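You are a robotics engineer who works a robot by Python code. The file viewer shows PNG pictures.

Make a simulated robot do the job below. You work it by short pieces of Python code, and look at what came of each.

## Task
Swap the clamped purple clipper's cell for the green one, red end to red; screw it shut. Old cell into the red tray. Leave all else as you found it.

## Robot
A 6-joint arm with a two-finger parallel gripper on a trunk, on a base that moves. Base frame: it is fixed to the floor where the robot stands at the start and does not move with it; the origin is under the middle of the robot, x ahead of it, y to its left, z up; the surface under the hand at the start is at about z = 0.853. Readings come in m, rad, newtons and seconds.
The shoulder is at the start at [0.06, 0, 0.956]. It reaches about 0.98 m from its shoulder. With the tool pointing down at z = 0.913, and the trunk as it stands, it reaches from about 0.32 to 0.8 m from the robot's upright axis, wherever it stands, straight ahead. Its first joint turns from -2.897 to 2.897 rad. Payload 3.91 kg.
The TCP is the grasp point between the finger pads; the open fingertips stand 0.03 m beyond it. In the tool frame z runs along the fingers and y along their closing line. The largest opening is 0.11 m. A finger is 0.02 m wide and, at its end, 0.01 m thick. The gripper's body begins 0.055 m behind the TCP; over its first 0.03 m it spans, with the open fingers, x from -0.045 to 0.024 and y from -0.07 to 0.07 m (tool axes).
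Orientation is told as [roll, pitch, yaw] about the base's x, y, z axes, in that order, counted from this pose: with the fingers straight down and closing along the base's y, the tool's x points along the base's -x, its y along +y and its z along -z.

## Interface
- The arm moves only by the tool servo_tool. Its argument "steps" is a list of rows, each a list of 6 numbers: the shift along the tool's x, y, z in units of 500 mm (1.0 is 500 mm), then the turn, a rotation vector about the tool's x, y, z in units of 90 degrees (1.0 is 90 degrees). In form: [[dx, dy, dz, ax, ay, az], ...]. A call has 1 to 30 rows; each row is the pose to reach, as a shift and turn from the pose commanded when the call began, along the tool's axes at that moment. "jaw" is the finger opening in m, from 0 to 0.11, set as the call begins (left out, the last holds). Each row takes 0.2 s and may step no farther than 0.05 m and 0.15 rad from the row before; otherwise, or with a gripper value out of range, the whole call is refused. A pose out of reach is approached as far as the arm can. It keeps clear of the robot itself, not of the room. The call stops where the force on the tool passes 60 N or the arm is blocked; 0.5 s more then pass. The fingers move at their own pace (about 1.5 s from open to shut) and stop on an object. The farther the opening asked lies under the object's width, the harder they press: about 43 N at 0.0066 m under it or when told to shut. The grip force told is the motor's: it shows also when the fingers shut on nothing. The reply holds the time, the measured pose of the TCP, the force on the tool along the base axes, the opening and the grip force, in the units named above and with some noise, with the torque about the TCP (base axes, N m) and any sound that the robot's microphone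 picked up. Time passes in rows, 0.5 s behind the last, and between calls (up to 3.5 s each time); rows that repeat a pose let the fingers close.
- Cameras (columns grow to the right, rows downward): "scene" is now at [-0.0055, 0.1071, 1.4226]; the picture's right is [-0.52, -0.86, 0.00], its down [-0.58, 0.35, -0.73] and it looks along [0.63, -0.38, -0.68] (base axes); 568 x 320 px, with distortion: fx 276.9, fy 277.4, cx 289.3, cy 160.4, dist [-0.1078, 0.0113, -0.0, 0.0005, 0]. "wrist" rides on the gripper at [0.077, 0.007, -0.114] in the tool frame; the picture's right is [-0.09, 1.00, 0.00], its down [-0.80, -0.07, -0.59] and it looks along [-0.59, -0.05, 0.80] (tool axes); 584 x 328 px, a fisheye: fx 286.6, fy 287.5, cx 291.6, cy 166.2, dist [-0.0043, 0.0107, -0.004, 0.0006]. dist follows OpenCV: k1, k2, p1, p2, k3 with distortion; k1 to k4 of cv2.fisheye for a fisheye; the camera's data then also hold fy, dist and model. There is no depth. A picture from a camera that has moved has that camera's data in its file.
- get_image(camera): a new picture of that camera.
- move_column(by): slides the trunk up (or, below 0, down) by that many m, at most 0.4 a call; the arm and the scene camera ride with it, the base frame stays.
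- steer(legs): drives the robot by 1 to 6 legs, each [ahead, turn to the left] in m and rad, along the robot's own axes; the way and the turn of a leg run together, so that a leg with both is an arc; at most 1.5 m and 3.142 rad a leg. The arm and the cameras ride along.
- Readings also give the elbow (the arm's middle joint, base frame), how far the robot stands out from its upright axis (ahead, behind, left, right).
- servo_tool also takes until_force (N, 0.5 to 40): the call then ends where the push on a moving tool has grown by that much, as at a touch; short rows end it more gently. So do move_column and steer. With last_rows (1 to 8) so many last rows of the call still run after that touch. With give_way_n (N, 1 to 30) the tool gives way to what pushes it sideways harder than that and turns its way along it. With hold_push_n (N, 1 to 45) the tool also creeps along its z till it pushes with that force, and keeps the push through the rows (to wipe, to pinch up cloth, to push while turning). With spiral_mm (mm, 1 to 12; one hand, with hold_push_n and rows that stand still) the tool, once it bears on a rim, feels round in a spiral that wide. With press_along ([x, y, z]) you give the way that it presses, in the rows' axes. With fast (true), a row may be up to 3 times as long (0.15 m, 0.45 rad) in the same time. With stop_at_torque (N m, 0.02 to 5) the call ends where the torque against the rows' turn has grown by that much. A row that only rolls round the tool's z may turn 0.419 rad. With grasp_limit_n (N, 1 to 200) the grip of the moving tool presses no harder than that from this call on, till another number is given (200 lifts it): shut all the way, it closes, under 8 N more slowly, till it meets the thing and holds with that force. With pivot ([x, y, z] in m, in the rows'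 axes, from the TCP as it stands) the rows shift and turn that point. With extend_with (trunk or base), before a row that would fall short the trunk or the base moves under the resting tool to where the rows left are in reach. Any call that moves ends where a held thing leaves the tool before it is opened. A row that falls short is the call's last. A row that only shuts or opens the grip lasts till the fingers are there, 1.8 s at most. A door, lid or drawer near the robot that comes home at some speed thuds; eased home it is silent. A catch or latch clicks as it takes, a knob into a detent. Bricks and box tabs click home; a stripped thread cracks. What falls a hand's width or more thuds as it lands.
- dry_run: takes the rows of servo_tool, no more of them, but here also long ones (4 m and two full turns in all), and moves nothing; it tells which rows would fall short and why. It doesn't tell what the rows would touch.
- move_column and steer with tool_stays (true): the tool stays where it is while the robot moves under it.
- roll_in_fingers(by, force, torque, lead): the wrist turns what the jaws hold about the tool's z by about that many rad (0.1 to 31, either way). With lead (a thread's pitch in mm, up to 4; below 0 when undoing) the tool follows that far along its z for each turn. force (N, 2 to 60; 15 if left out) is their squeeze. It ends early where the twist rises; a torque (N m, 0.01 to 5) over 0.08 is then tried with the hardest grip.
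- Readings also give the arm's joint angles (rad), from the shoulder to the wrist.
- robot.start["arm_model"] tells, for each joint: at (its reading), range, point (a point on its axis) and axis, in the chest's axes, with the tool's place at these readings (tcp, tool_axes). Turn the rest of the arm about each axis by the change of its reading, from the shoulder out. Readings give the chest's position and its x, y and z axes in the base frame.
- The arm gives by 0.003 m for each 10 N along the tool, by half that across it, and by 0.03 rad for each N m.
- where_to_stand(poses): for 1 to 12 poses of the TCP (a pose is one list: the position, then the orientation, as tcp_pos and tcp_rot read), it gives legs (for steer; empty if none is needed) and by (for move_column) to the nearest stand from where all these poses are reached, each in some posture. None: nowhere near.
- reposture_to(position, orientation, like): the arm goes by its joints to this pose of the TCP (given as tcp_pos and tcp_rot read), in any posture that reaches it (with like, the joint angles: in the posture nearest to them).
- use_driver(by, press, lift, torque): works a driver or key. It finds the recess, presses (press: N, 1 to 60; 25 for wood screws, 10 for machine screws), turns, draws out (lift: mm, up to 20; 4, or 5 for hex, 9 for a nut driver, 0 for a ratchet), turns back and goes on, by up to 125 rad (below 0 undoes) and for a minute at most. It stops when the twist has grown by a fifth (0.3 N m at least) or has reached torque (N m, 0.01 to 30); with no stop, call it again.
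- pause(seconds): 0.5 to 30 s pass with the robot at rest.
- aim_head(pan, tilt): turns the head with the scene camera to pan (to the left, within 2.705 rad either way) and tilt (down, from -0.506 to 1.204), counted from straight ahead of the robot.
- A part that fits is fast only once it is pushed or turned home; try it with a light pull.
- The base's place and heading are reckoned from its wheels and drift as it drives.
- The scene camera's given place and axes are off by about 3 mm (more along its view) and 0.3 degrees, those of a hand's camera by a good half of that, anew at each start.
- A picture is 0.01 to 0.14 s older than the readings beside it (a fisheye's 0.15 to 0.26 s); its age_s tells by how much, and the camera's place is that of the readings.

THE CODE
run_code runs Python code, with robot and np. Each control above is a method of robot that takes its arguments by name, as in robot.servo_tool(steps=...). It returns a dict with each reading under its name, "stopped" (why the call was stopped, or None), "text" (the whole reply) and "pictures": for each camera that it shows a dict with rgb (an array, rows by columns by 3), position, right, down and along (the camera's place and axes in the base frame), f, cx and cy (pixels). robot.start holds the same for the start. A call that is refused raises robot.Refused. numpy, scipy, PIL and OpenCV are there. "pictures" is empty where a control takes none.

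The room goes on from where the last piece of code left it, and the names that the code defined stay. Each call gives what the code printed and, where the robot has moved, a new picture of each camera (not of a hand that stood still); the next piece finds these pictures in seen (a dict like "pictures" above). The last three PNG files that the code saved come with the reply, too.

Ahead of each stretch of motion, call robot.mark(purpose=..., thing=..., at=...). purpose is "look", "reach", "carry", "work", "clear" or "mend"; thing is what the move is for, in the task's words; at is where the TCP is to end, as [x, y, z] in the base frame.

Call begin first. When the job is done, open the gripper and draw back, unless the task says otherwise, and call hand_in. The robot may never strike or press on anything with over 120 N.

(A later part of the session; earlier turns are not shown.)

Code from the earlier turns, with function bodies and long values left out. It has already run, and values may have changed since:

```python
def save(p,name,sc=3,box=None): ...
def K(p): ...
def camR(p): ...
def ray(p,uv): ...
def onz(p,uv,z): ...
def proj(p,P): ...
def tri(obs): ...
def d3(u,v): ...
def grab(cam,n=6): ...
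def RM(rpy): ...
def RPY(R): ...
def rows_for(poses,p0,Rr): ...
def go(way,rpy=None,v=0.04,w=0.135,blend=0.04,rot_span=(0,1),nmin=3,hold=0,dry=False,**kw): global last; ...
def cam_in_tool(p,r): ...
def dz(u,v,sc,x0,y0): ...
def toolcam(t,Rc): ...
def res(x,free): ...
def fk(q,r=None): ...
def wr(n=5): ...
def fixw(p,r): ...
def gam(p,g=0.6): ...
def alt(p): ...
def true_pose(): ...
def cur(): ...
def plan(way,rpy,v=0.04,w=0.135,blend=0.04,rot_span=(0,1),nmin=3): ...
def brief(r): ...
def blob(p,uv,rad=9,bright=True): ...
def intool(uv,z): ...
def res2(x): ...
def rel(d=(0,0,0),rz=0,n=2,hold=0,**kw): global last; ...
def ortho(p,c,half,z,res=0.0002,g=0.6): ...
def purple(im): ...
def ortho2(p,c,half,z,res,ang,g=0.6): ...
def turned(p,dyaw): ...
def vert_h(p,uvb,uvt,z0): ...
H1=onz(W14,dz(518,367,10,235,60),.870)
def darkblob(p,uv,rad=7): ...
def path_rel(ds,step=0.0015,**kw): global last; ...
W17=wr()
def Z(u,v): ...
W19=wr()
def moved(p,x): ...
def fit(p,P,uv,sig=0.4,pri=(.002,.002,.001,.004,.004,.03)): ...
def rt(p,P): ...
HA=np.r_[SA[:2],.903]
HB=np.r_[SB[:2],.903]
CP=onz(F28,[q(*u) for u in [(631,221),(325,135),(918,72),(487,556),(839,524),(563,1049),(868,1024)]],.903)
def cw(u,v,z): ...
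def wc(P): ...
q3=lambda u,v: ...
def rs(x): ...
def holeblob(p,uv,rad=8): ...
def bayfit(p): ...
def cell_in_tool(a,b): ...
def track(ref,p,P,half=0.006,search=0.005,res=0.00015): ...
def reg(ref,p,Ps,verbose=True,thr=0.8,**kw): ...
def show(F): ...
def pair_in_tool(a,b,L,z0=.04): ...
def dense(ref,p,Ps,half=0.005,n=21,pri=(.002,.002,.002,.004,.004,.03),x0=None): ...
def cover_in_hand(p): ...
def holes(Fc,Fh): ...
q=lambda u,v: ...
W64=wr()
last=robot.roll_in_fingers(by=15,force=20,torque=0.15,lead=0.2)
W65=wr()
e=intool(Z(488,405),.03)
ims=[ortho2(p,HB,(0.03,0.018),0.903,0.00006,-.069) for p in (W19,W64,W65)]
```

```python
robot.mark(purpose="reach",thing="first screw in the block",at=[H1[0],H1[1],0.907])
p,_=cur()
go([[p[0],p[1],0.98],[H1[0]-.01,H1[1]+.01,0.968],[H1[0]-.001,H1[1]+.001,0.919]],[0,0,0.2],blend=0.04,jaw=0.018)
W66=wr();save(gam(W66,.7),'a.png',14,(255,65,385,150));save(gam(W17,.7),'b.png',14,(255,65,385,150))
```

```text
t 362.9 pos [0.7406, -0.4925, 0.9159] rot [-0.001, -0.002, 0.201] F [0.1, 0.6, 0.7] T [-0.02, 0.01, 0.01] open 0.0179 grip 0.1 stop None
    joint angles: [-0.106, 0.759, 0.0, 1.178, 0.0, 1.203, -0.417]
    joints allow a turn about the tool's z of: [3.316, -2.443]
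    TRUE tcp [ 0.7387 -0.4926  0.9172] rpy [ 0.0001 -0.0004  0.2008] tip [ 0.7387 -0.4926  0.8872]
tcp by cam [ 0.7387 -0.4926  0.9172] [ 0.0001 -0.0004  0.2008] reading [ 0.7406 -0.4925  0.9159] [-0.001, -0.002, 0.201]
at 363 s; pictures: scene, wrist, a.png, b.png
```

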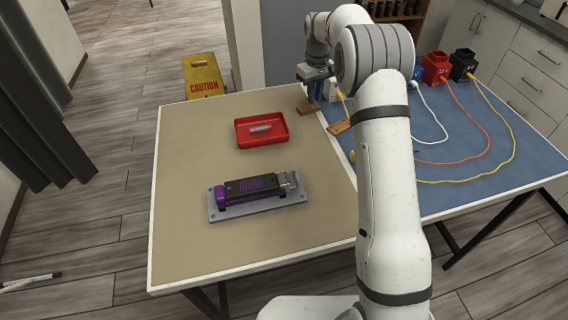

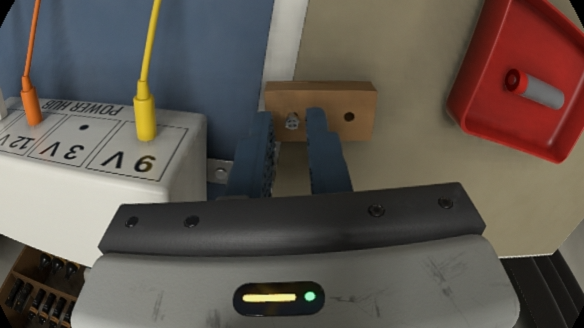

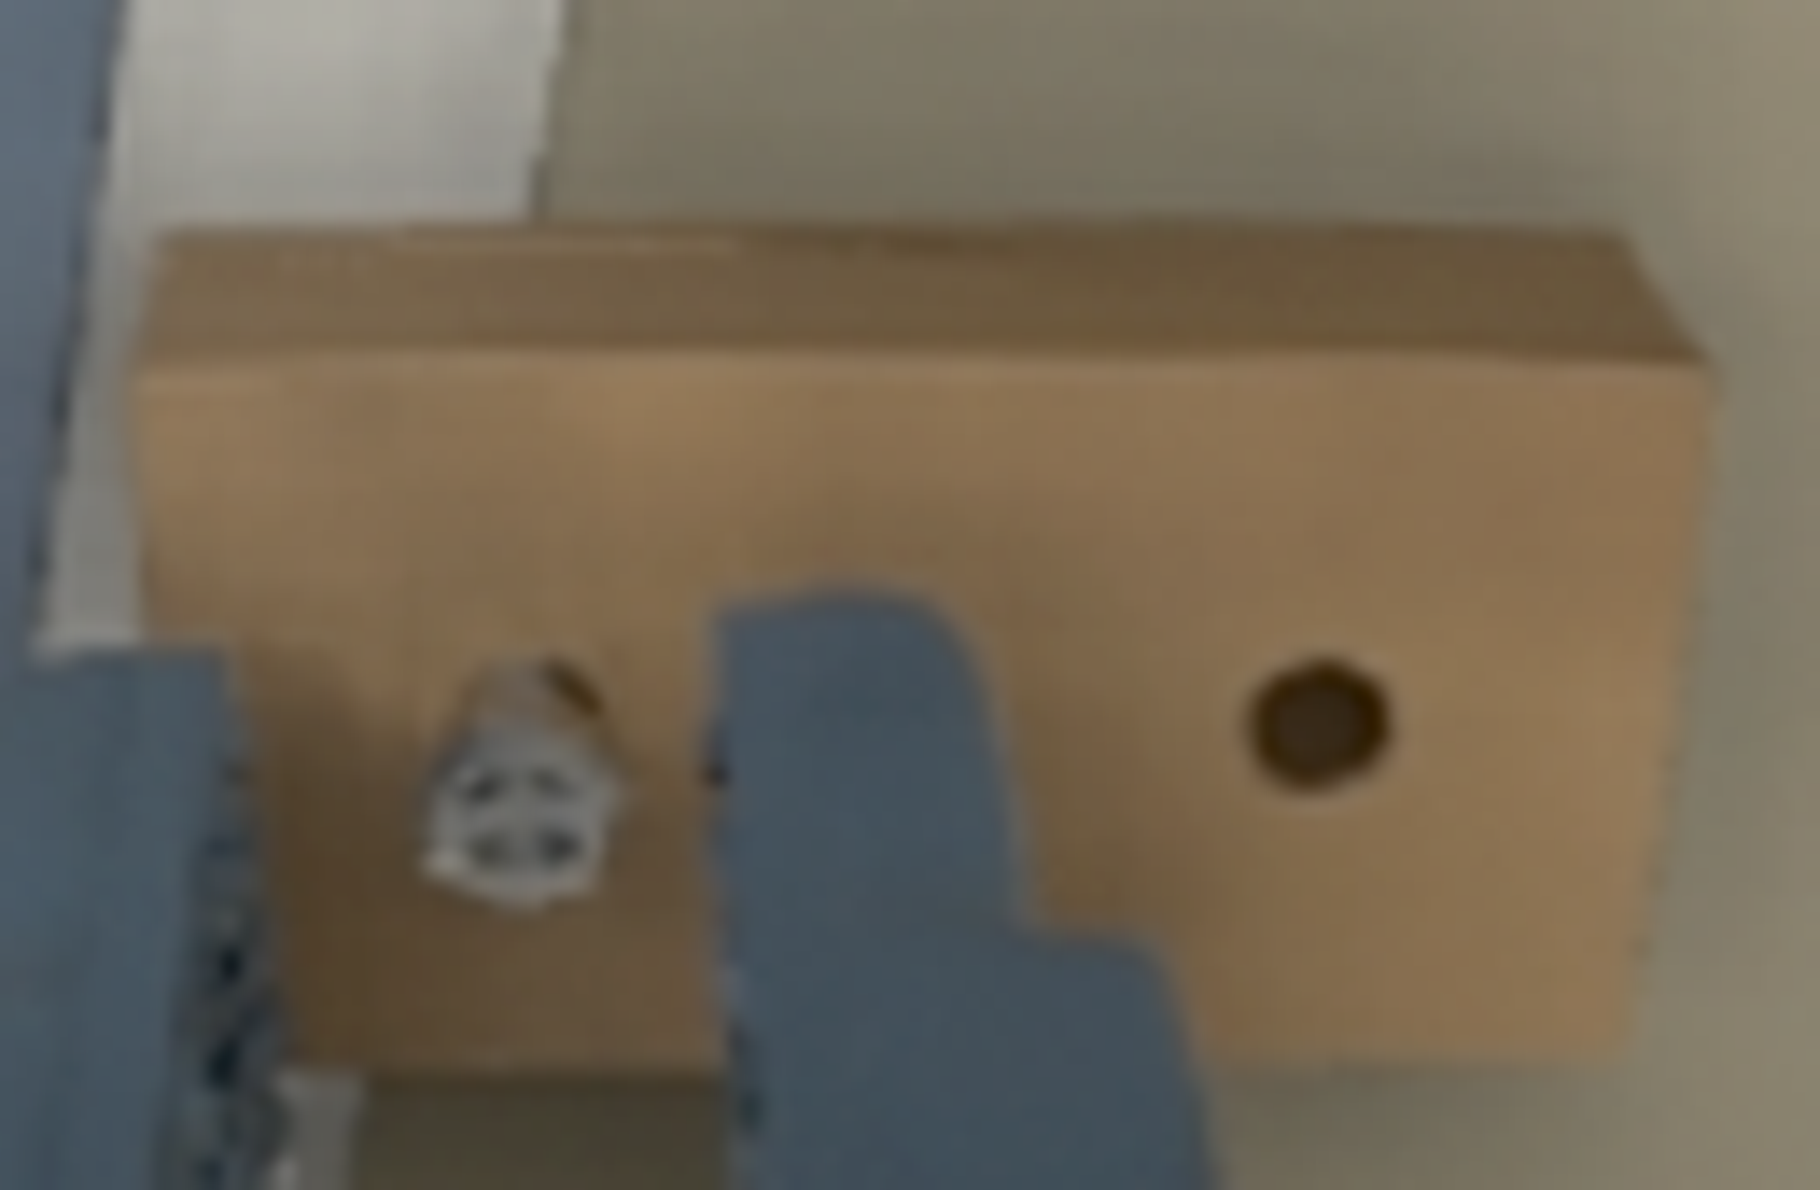

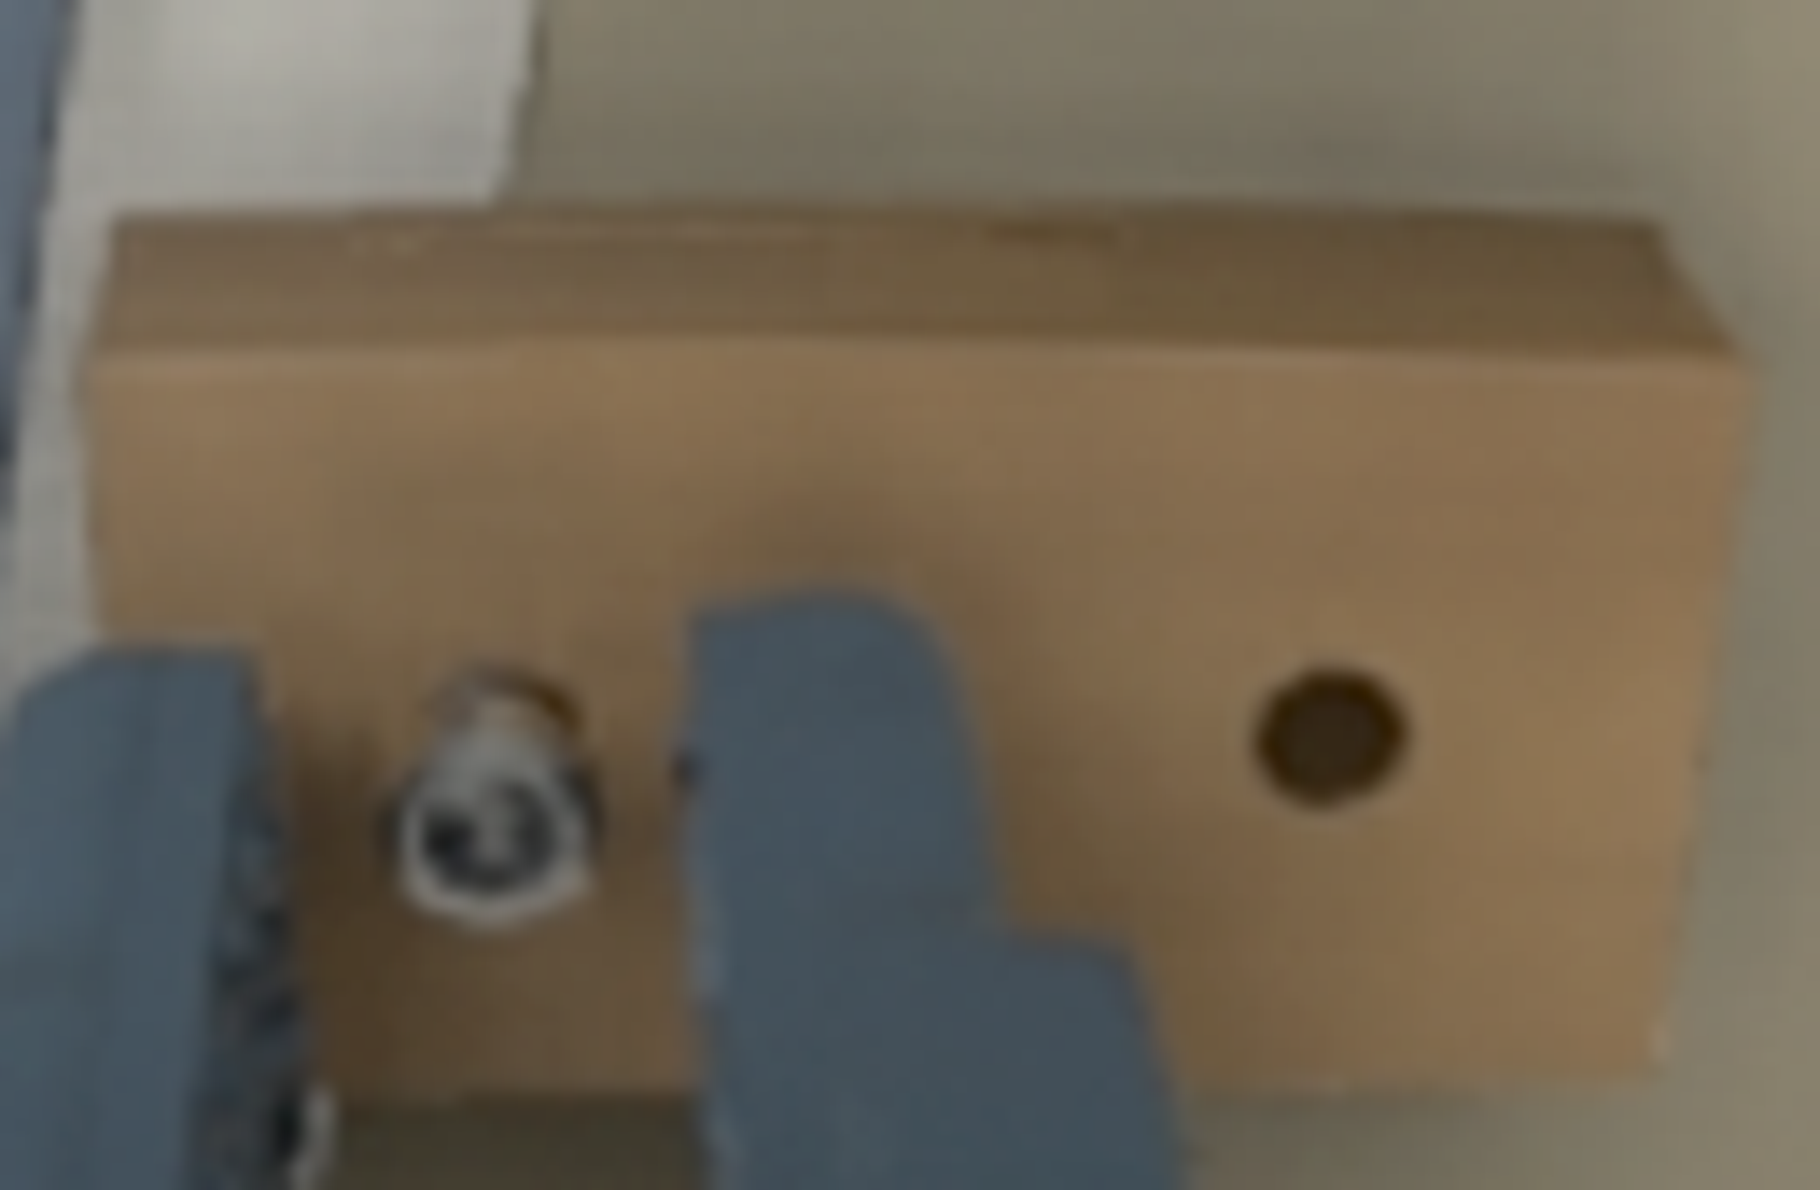

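```python
q=lambda u,v:dz(u,v,14,255,65)
t=intool(q(520,819),.0352);d=W66['Rt_c']@np.array([t[0],t[1],0]);print(t,d)
rel((d[0]*.6,d[1]*.7,-0.0092),n=3)
W67=wr();save(gam(W67,.7),'a.png',14,(255,65,385,150))
```

```text
[-0.0022  0.0012  0.0352] [0.0019 0.0016 0.    ]
t 363.8 pos [0.7436, -0.4903, 0.9067] rot [-0.001, -0.002, 0.199] F [0.1, 0.4, 0.0] T [-0.04, 0.04, 0.01] open 0.0179 grip 0.1 stop None
    joint angles: [-0.11, 0.771, 0.0, 1.182, 0.0, 1.187, -0.414]
    joints allow a turn about the tool's z of: [3.316, -2.443]
    TRUE tcp [ 0.7399 -0.49    0.9079] rpy [-0.0005 -0.0015  0.1988] tip [ 0.74   -0.49    0.8779]
tcp by cam [ 0.7399 -0.49    0.9079] [-0.0005 -0.0015  0.1988] reading [ 0.7436 -0.4903  0.9067] [-0.001, -0.002, 0.199]
at 364 s; pictures: scene, wrist, a.png
```

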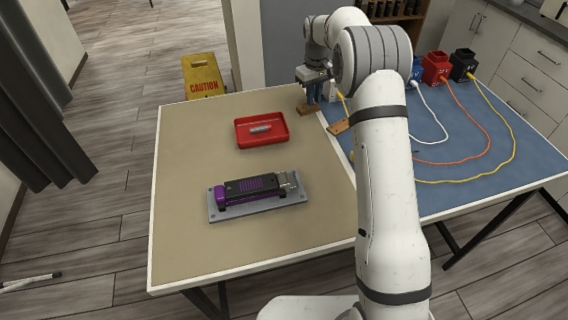

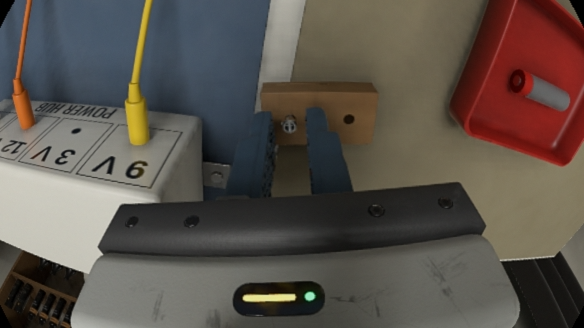

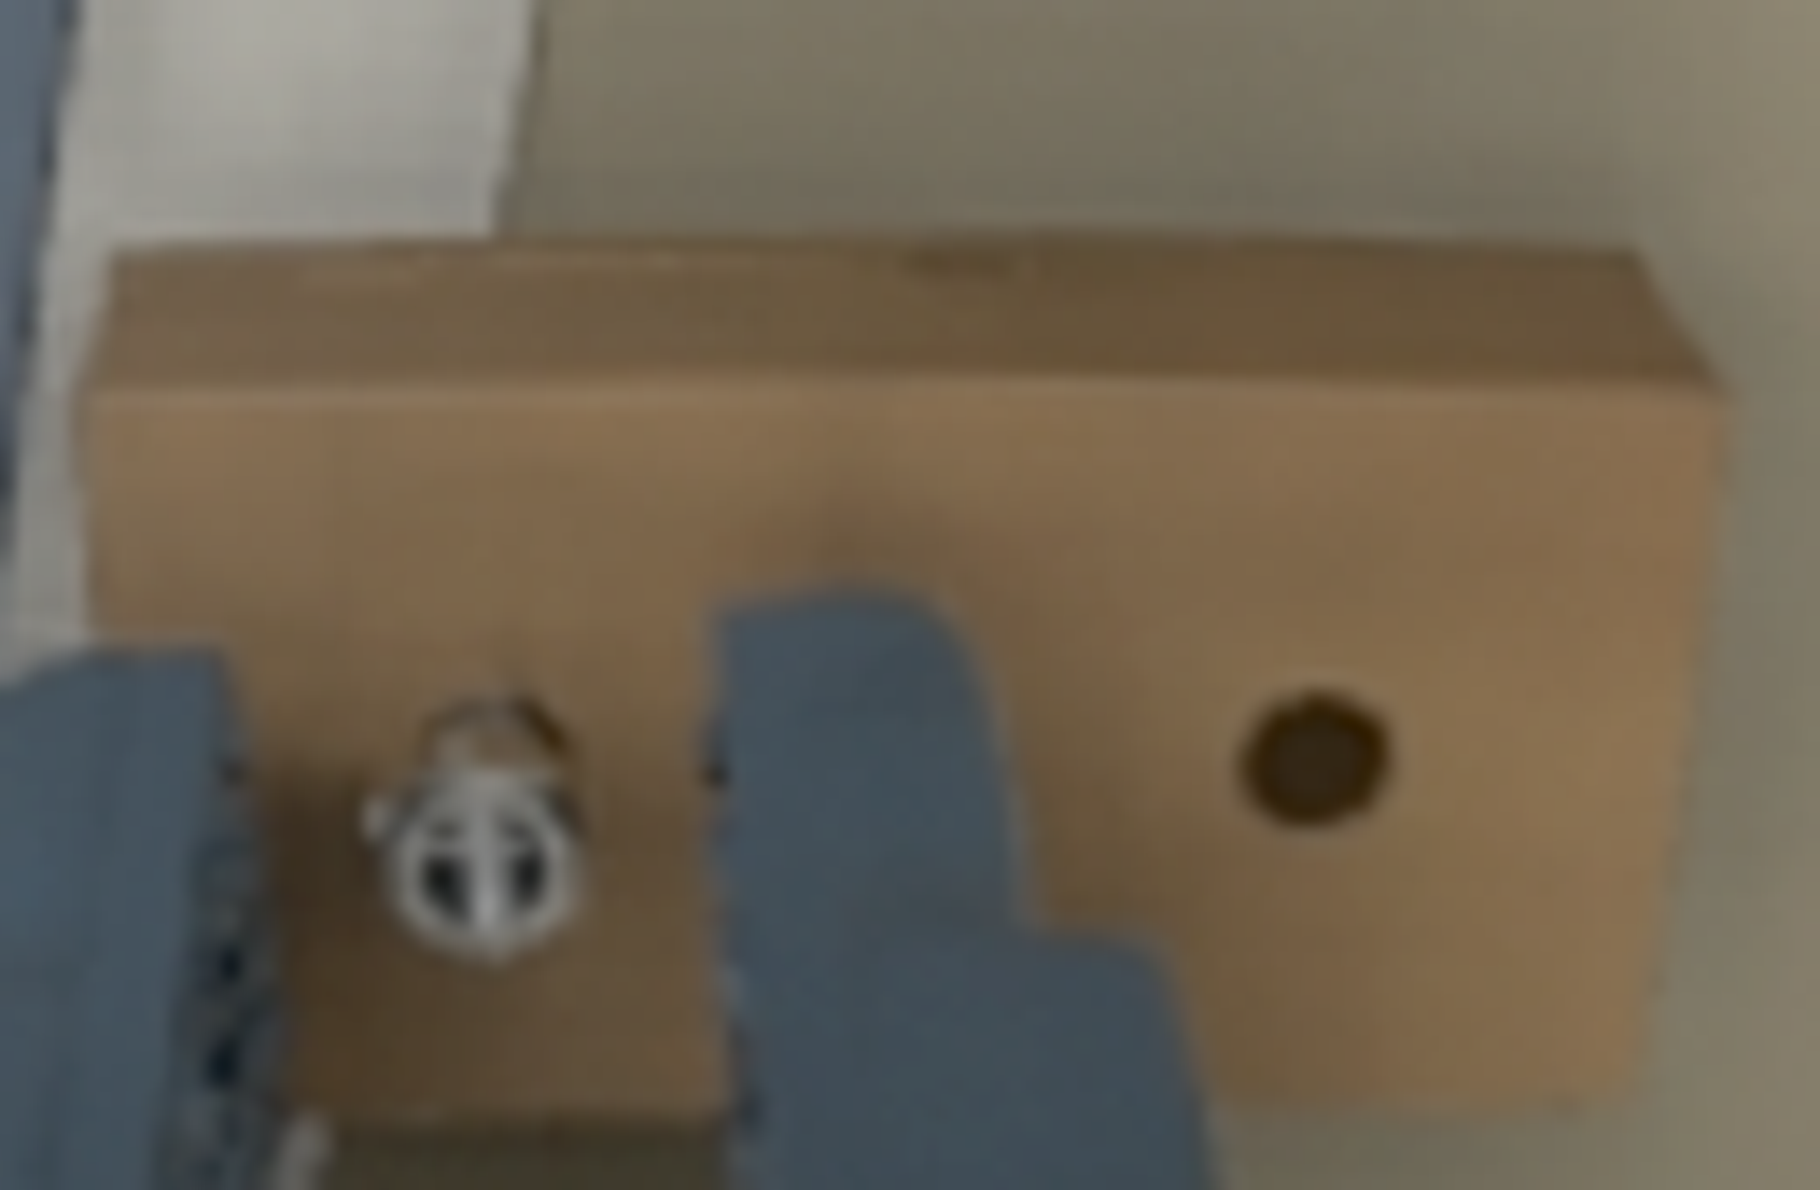

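```python
rel((0,0,-0.0005),n=1,hold=2,jaw=0.0,grasp_limit_n=25)
if 0.007<last['opening']<0.009:
    robot.mark(purpose="carry",thing="first screw back into the cover",at=[HA[0],HA[1],0.937])
    rel((0,0,0.018),n=3,until_force=6)
    W68=wr();save(gam(W68,.7),'a.png',28,(272,88,308,136))
    if not last['stopped'] and last['opening']>0.007:
        p,_=cur();T=cw(0.051,0.001,0.962)
        go([[p[0],p[1],0.98],[T[0]+.01,T[1]-.01,0.995],T],[0,0,1.503],blend=0.035)
        W69=wr();save(gam(W69,.6),'b.png',10,(230,50,350,200))
```

```text
t 365.2 pos [0.7439, -0.492, 0.9081] rot [-0.001, -0.004, 0.199] F [0.2, 0.3, 0.5] T [0.01, 0.0, 0.01] open 0.0079 grip 29.5 stop None
    mean force: [0.5, 0.24, 1.08]
    joint angles: [-0.11, 0.773, 0.0, 1.178, 0.0, 1.187, -0.415]
    joints allow a turn about the tool's z of: [3.316, -2.443]
    TRUE tcp [ 0.7407 -0.4915  0.9075] rpy [-0.0016 -0.0004  0.1988] tip [ 0.7408 -0.4916  0.8775]
t 366.3 pos [0.7422, -0.4899, 0.9252] rot [-0.001, -0.004, 0.199] F [-0.9, 0.7, -0.2] T [-0.03, 0.01, -0.01] open 0.0079 grip 29.1 stop None
    joint angles: [-0.11, 0.759, 0.0, 1.157, 0.0, 1.223, -0.414]
    joints allow a turn about the tool's z of: [3.316, -2.443]
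    TRUE tcp [ 0.7419 -0.4915  0.925 ] rpy [-0.0001 -0.0004  0.2   ] tip [ 0.7419 -0.4915  0.895 ]
tcp by cam [ 0.7419 -0.4915  0.925 ] [-0.0001 -0.0004  0.2   ] reading [ 0.7422 -0.4899  0.9252] [-0.001, -0.004, 0.199]
t 369.6 pos [0.4676, -0.2749, 0.9628] rot [-0.002, 0.003, 1.497] F [0.1, -0.1, 0.5] T [-0.04, -0.01, 0.01] open 0.008 grip 29.6 stop None
    joint angles: [-0.52, 0.054, 0.0, 2.138, -0.003, 0.949, -1.3]
    joints allow a turn about the tool's z of: [4.189, -1.571]
    TRUE tcp [ 0.4679 -0.2752  0.963 ] rpy [-0.0001  0.0037  1.4981] tip [ 0.4678 -0.2754  0.933 ]
tcp by cam [ 0.4679 -0.2752  0.963 ] [-0.0001  0.0037  1.4981] reading [ 0.4676 -0.2749  0.9628] [-0.002, 0.003, 1.497]
at 370 s; pictures: scene, wrist, a.png, b.png
```

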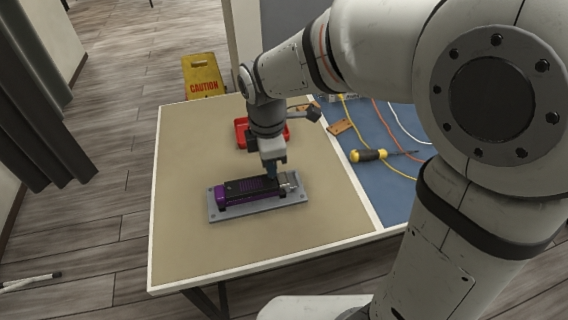

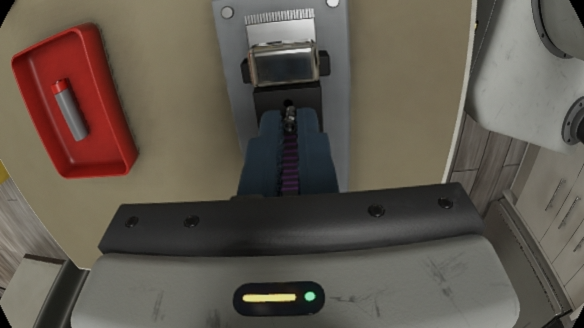

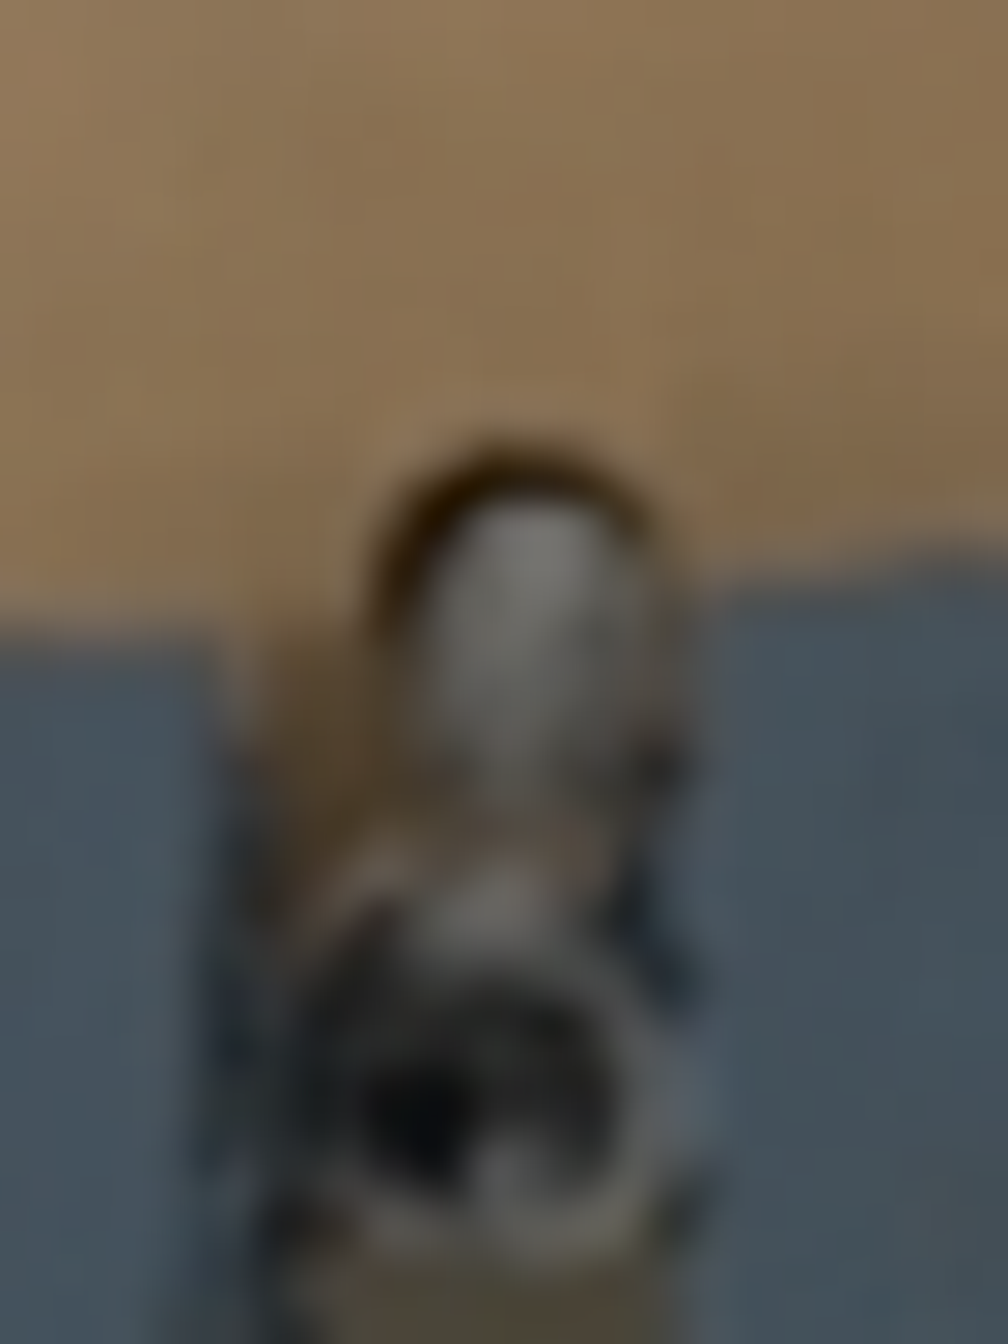

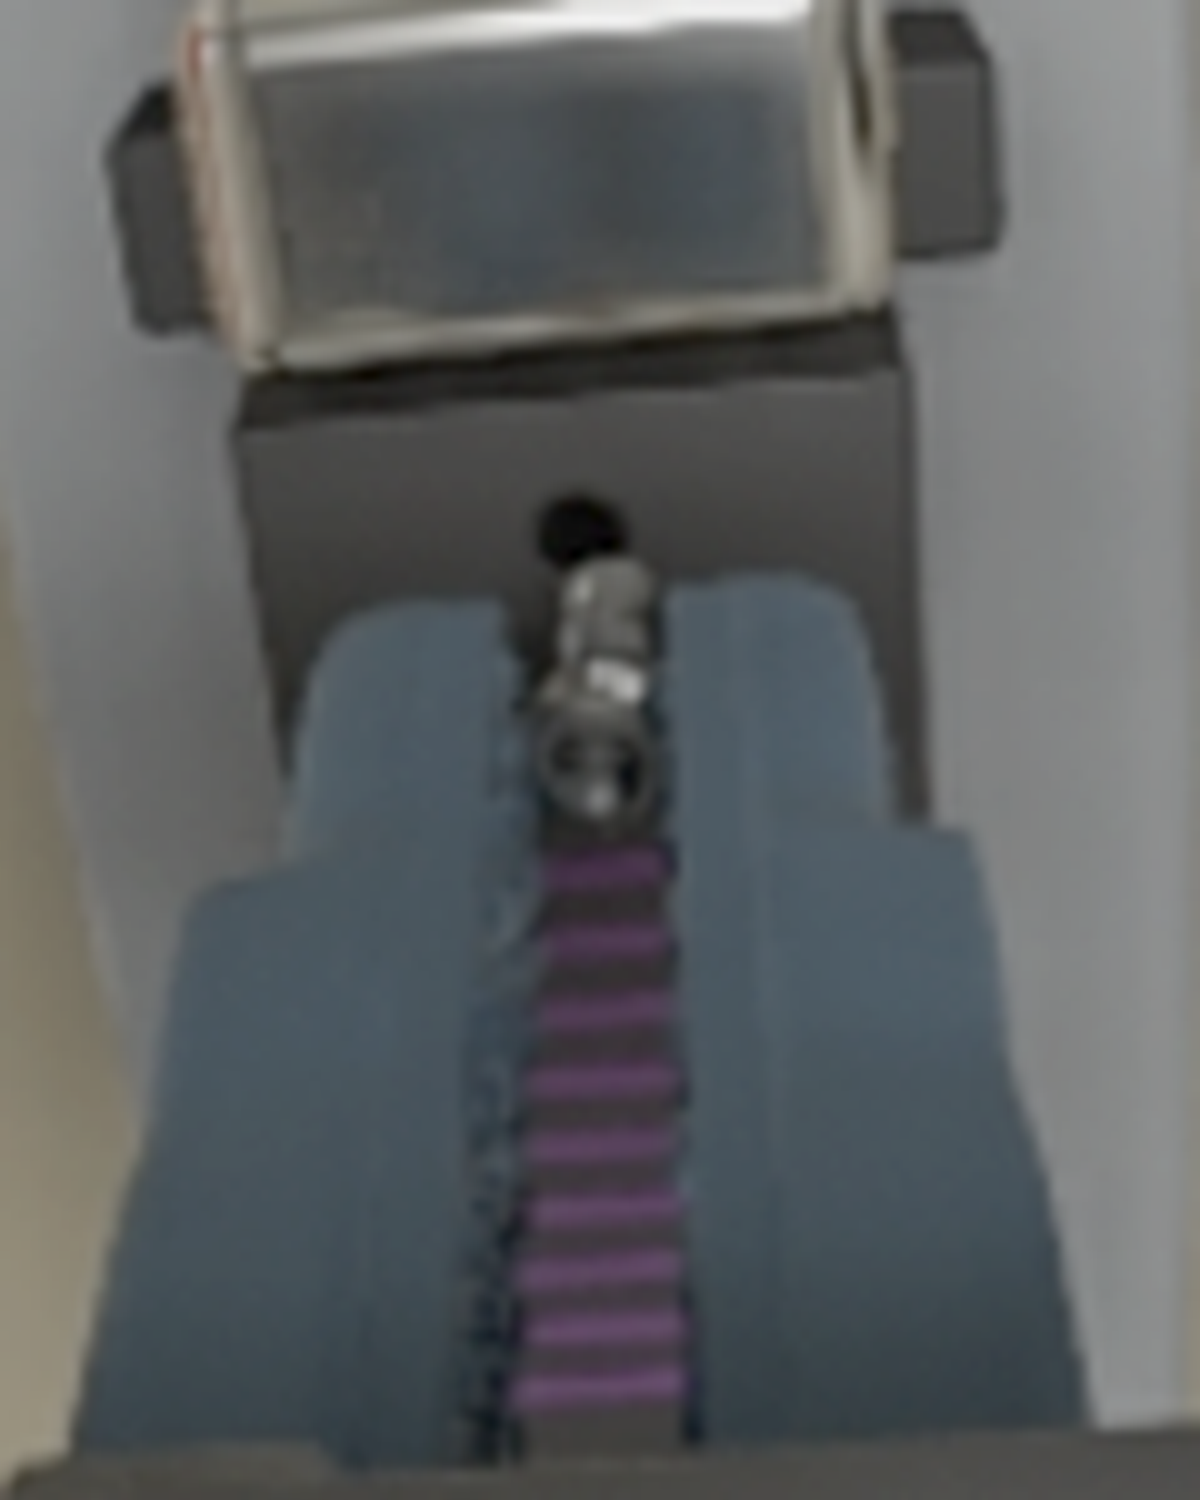

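```python
q=lambda u,v:dz(u,v,10,230,50)
LAST=(CP[5]+CP[6])/2;Ls=np.linalg.norm(CP[0]-LAST);print(wc(LAST),Ls)
m,_=pair_in_tool(q(582,534),q(600,1388),Ls);h=intool(q(582,534),m[2]);print(h)
print('cover corners',intool(q(232,428),m[2]),intool(q(913,368),m[2]),'clamps',intool(q(135,335),m[2]+.021),intool(q(1003,252),m[2]+.021))
tip1=intool(q(611,557),.0505)-[.0026,0,0];print(tip1)
d=W69['Rt_c']@(h-tip1);print(d)
rel((d[0]*.6,d[1]*.7,d[2]+.003),n=3)
W70=wr();save(gam(W70,.6),'b.png',10,(230,50,350,200))
```

```text
[-0.0246 -0.0001  0.903 ] 0.07502346234706044
[-0.0002 -0.0013  0.0609]
cover corners [ 0.0098 -0.0236  0.0609] [0.01   0.0214 0.0609] clamps [ 0.0099 -0.0335  0.0819] [0.0105 0.0299 0.0819]
[-0.      0.0009  0.0505]
[ 0.0022  0.     -0.0104]
t 370.6 pos [0.4706, -0.274, 0.9559] rot [-0.002, 0.002, 1.495] F [-0.6, 0.3, -1.2] T [0.02, 0.0, 0.02] open 0.008 grip 28.9 stop None
    joint angles: [-0.522, 0.066, 0.0, 2.147, -0.003, 0.929, -1.299]
    joints allow a turn about the tool's z of: [4.189, -1.571]
    TRUE tcp [ 0.4682 -0.2736  0.9555] rpy [0.0004 0.003  1.4969] tip [ 0.4682 -0.2736  0.9255]
tcp by cam [ 0.4682 -0.2736  0.9555] [0.0004 0.003  1.4969] reading [ 0.4706 -0.274   0.9559] [-0.002, 0.002, 1.495]
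at 371 s; pictures: scene, wrist, b.png
```

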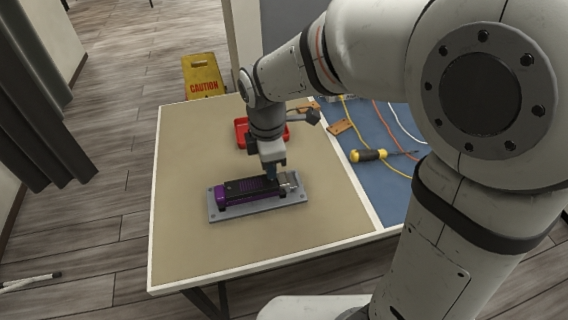

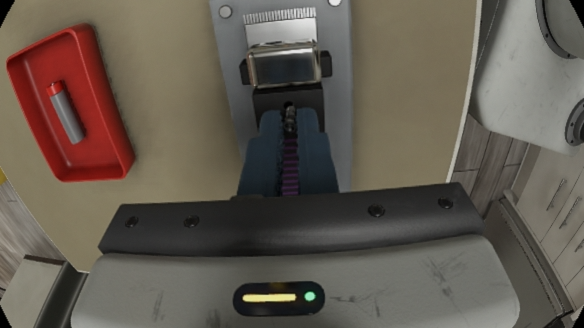

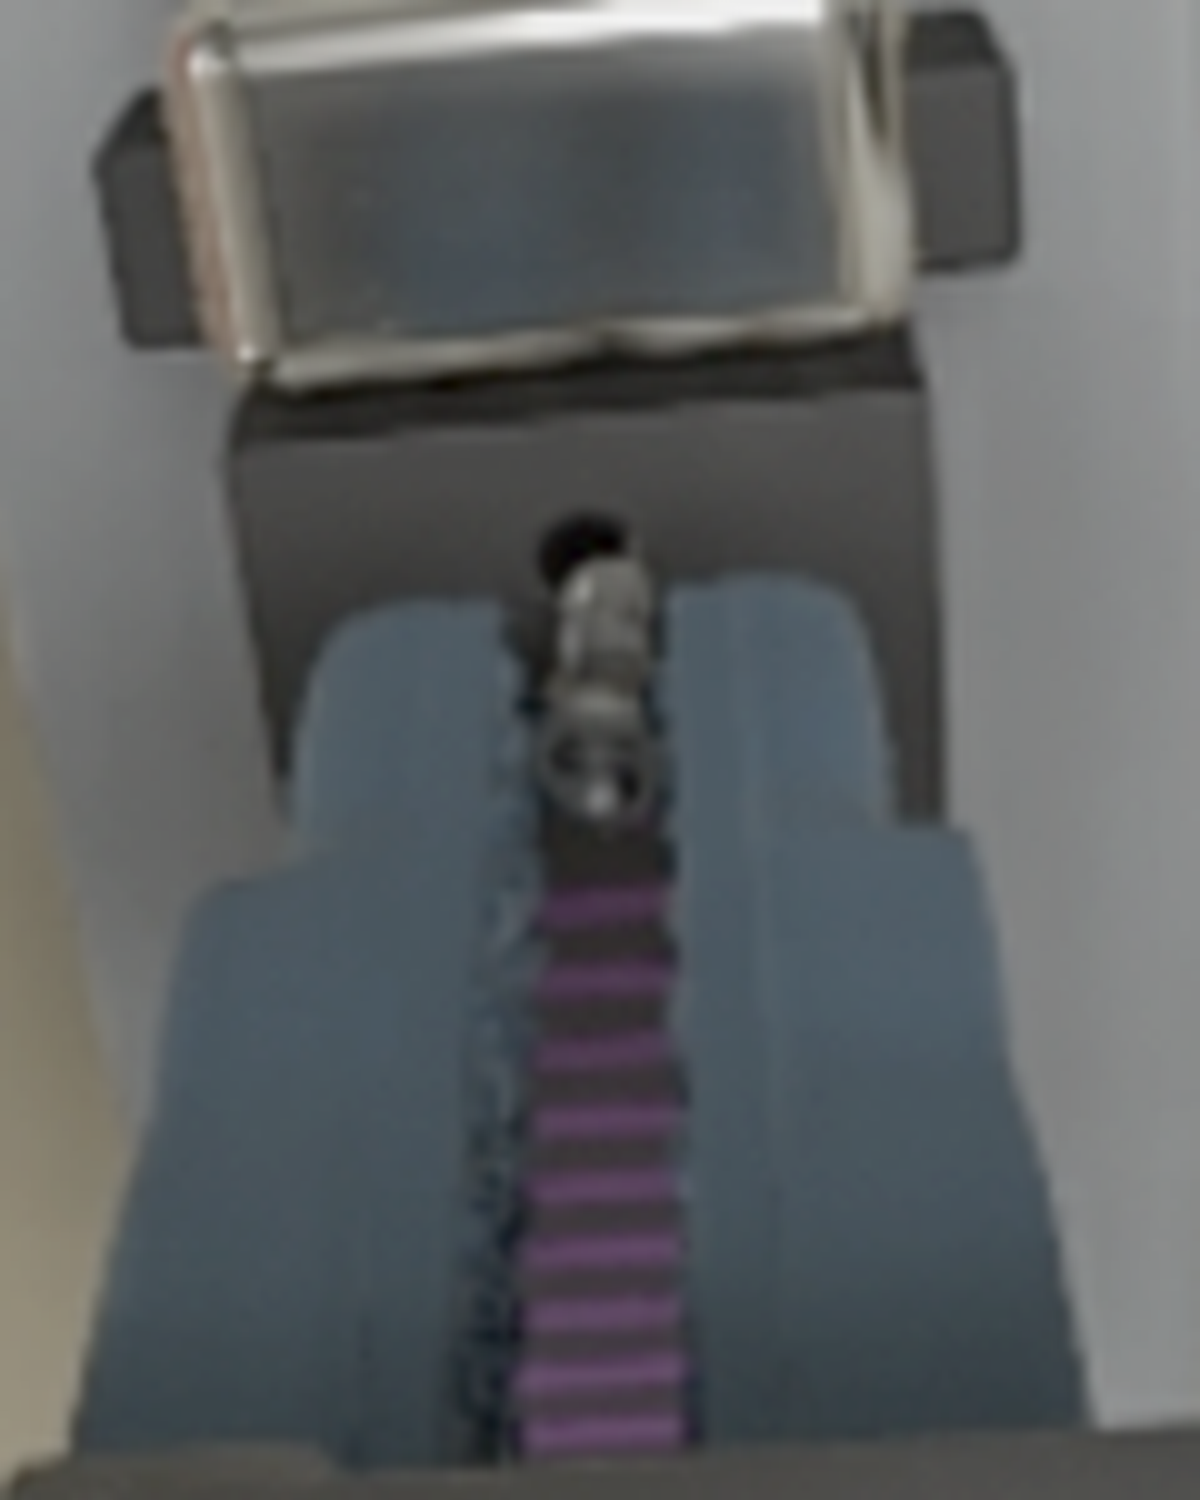

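```python
m,_=pair_in_tool(q(585,556),q(603,1433),Ls);h=intool(q(585,556),m[2]);print(h)
q7=lambda u,v:dz(u,v,7,190,0)
def off(c1,c2,k1,k2,z): return (intool(c1,z)+intool(c2,z))/2-(intool(k1,z+.021)+intool(k2,z+.021))/2
print('now',off(q(225,447),q(928,383),q(122,350),q(1022,266),m[2]),'placed',off(q7(272,208),q7(972,135),q7(215,177),q7(1056,96),.0167),'orig',off(q7(322,135),q7(920,70),q7(260,118),q7(994,45),.041))
tip1=intool(q(608,557),.0505)-[.0026,0,0]
d=W70['Rt_c']@(h-tip1);print(d)
rel((d[0]*.75,d[1]*.75,-.0012),n=2)
W71=wr();save(gam(W71,.6),'b.png',10,(230,50,350,200))
```

```text
[ 0.0015 -0.0009  0.0535]
now [-0.0001  0.0007 -0.021 ] placed [-0.0002  0.     -0.021 ] orig [-0.0001  0.0005 -0.021 ]
[ 0.0015 -0.0016 -0.003 ]
t 371.5 pos [0.472, -0.2756, 0.9556] rot [-0.002, 0.002, 1.495] F [0.2, -0.6, -0.4] T [-0.03, 0.02, -0.05] open 0.008 grip 28.6 stop None
    joint angles: [-0.517, 0.072, 0.0, 2.145, -0.003, 0.925, -1.304]
    joints allow a turn about the tool's z of: [4.189, -1.571]
    TRUE tcp [ 0.4707 -0.2765  0.9557] rpy [-0.0007  0.002   1.4978] tip [ 0.4707 -0.2766  0.9257]
tcp by cam [ 0.4707 -0.2765  0.9557] [-0.0007  0.002   1.4978] reading [ 0.472  -0.2756  0.9556] [-0.002, 0.002, 1.495]
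at 371 s; pictures: scene, wrist, b.png
```

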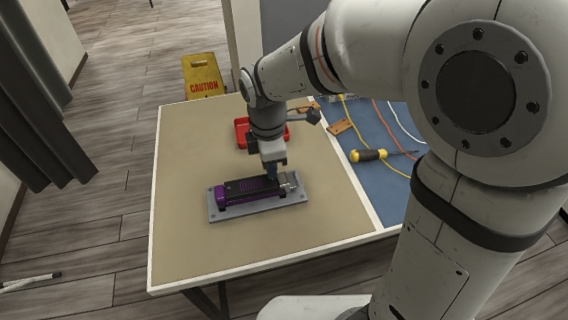

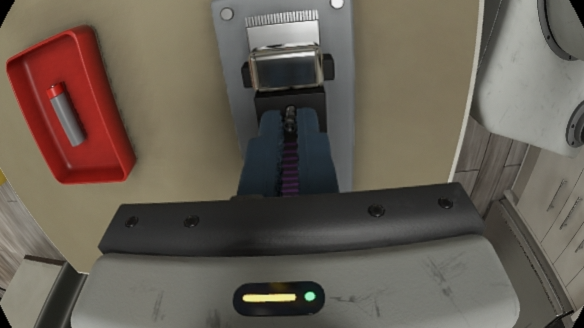

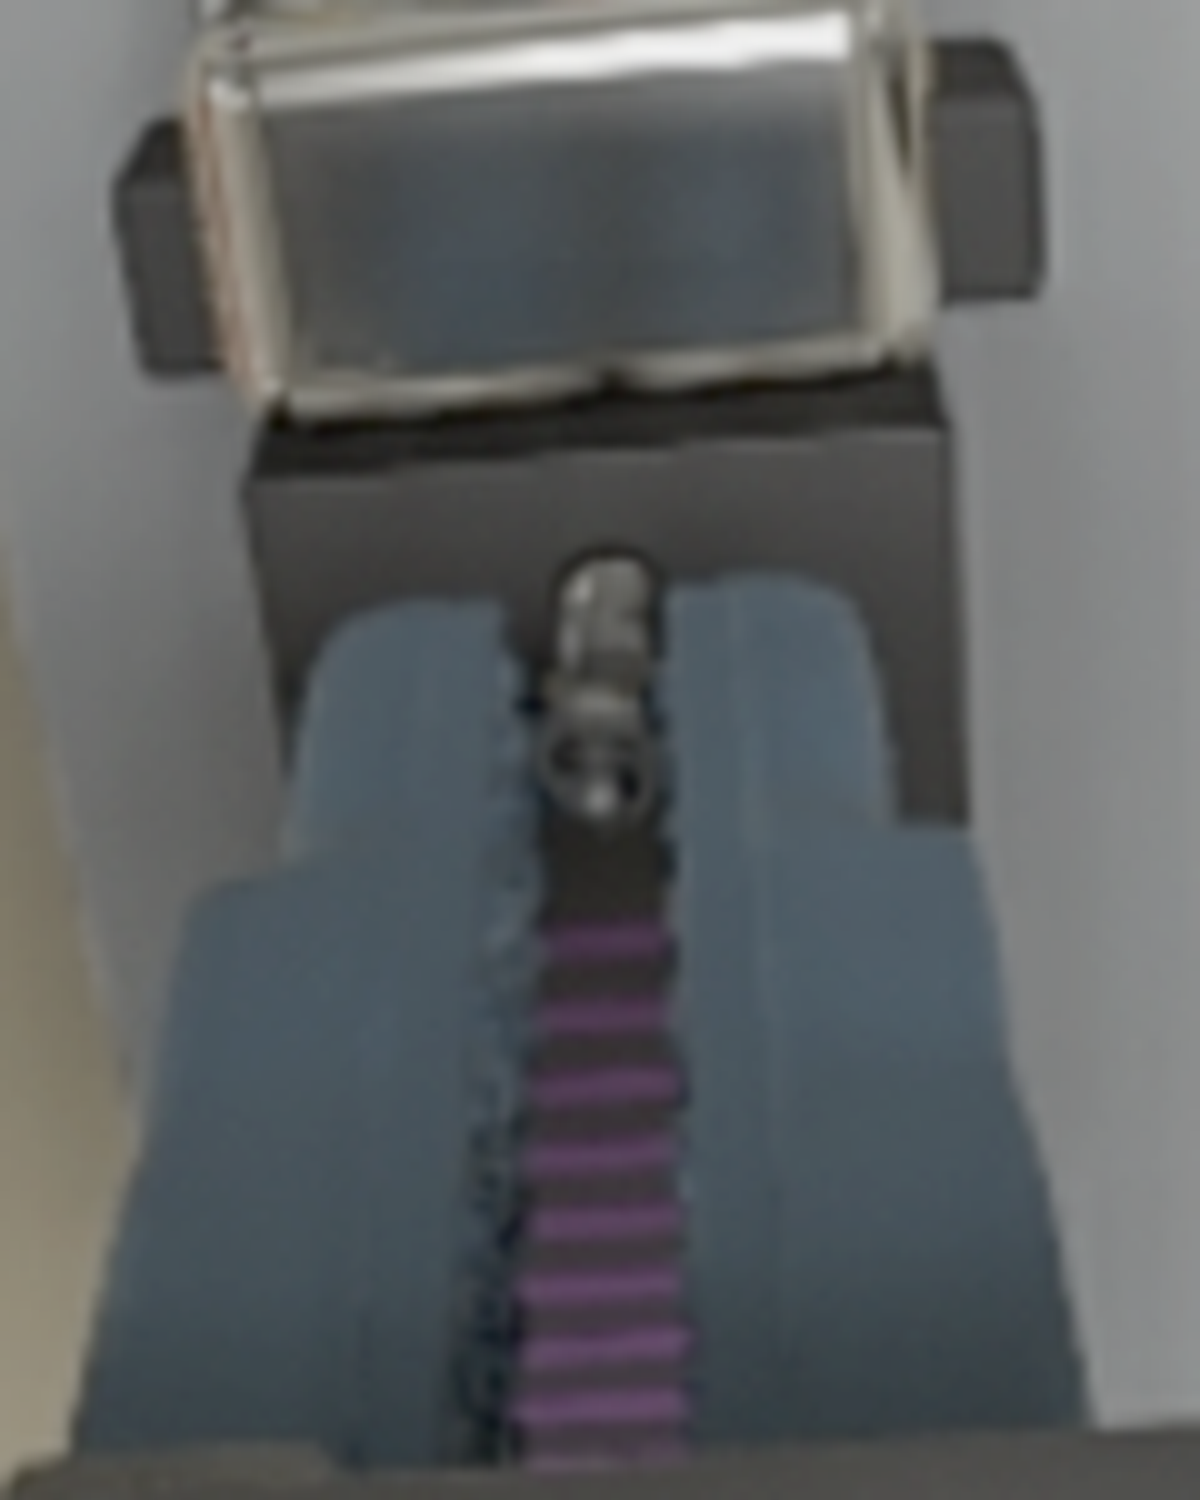

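```python
path_rel([(0,.0004,-.0008),(0,.0004,-.024)],step=.0015,until_force=2.5)
W72=wr();save(gam(W72,.6),'b.png',10,(230,50,350,200))
```

```text
t 374.4 pos [0.4715, -0.2754, 0.939] rot [0.004, 0.004, 1.496] F [-4.6, -0.5, -0.9] T [0.0, 0.09, 0.01] open 0.0079 grip 28.5 stop stopped in row 12: the force on the tool changed by as much as was asked; the commanded pose now lies on the row's line, as far along as the tool got
    joint angles: [-0.52, 0.096, 0.0, 2.162, -0.002, 0.887, -1.3]
    joints allow a turn about the tool's z of: [4.189, -1.571]
    stopped in row 12: the force on the tool changed by as much as was asked; the commanded pose now lies on the row's line, as far along as the tool got
    TRUE tcp [ 0.4704 -0.2747  0.9399] rpy [0.0033 0.0025 1.4966] tip [ 0.4703 -0.2748  0.9099]
tcp by cam [ 0.4704 -0.2747  0.9399] [0.0033 0.0025 1.4966] reading [ 0.4715 -0.2754  0.939 ] [0.004, 0.004, 1.496]
at 374 s; pictures: scene, wrist, b.png
```

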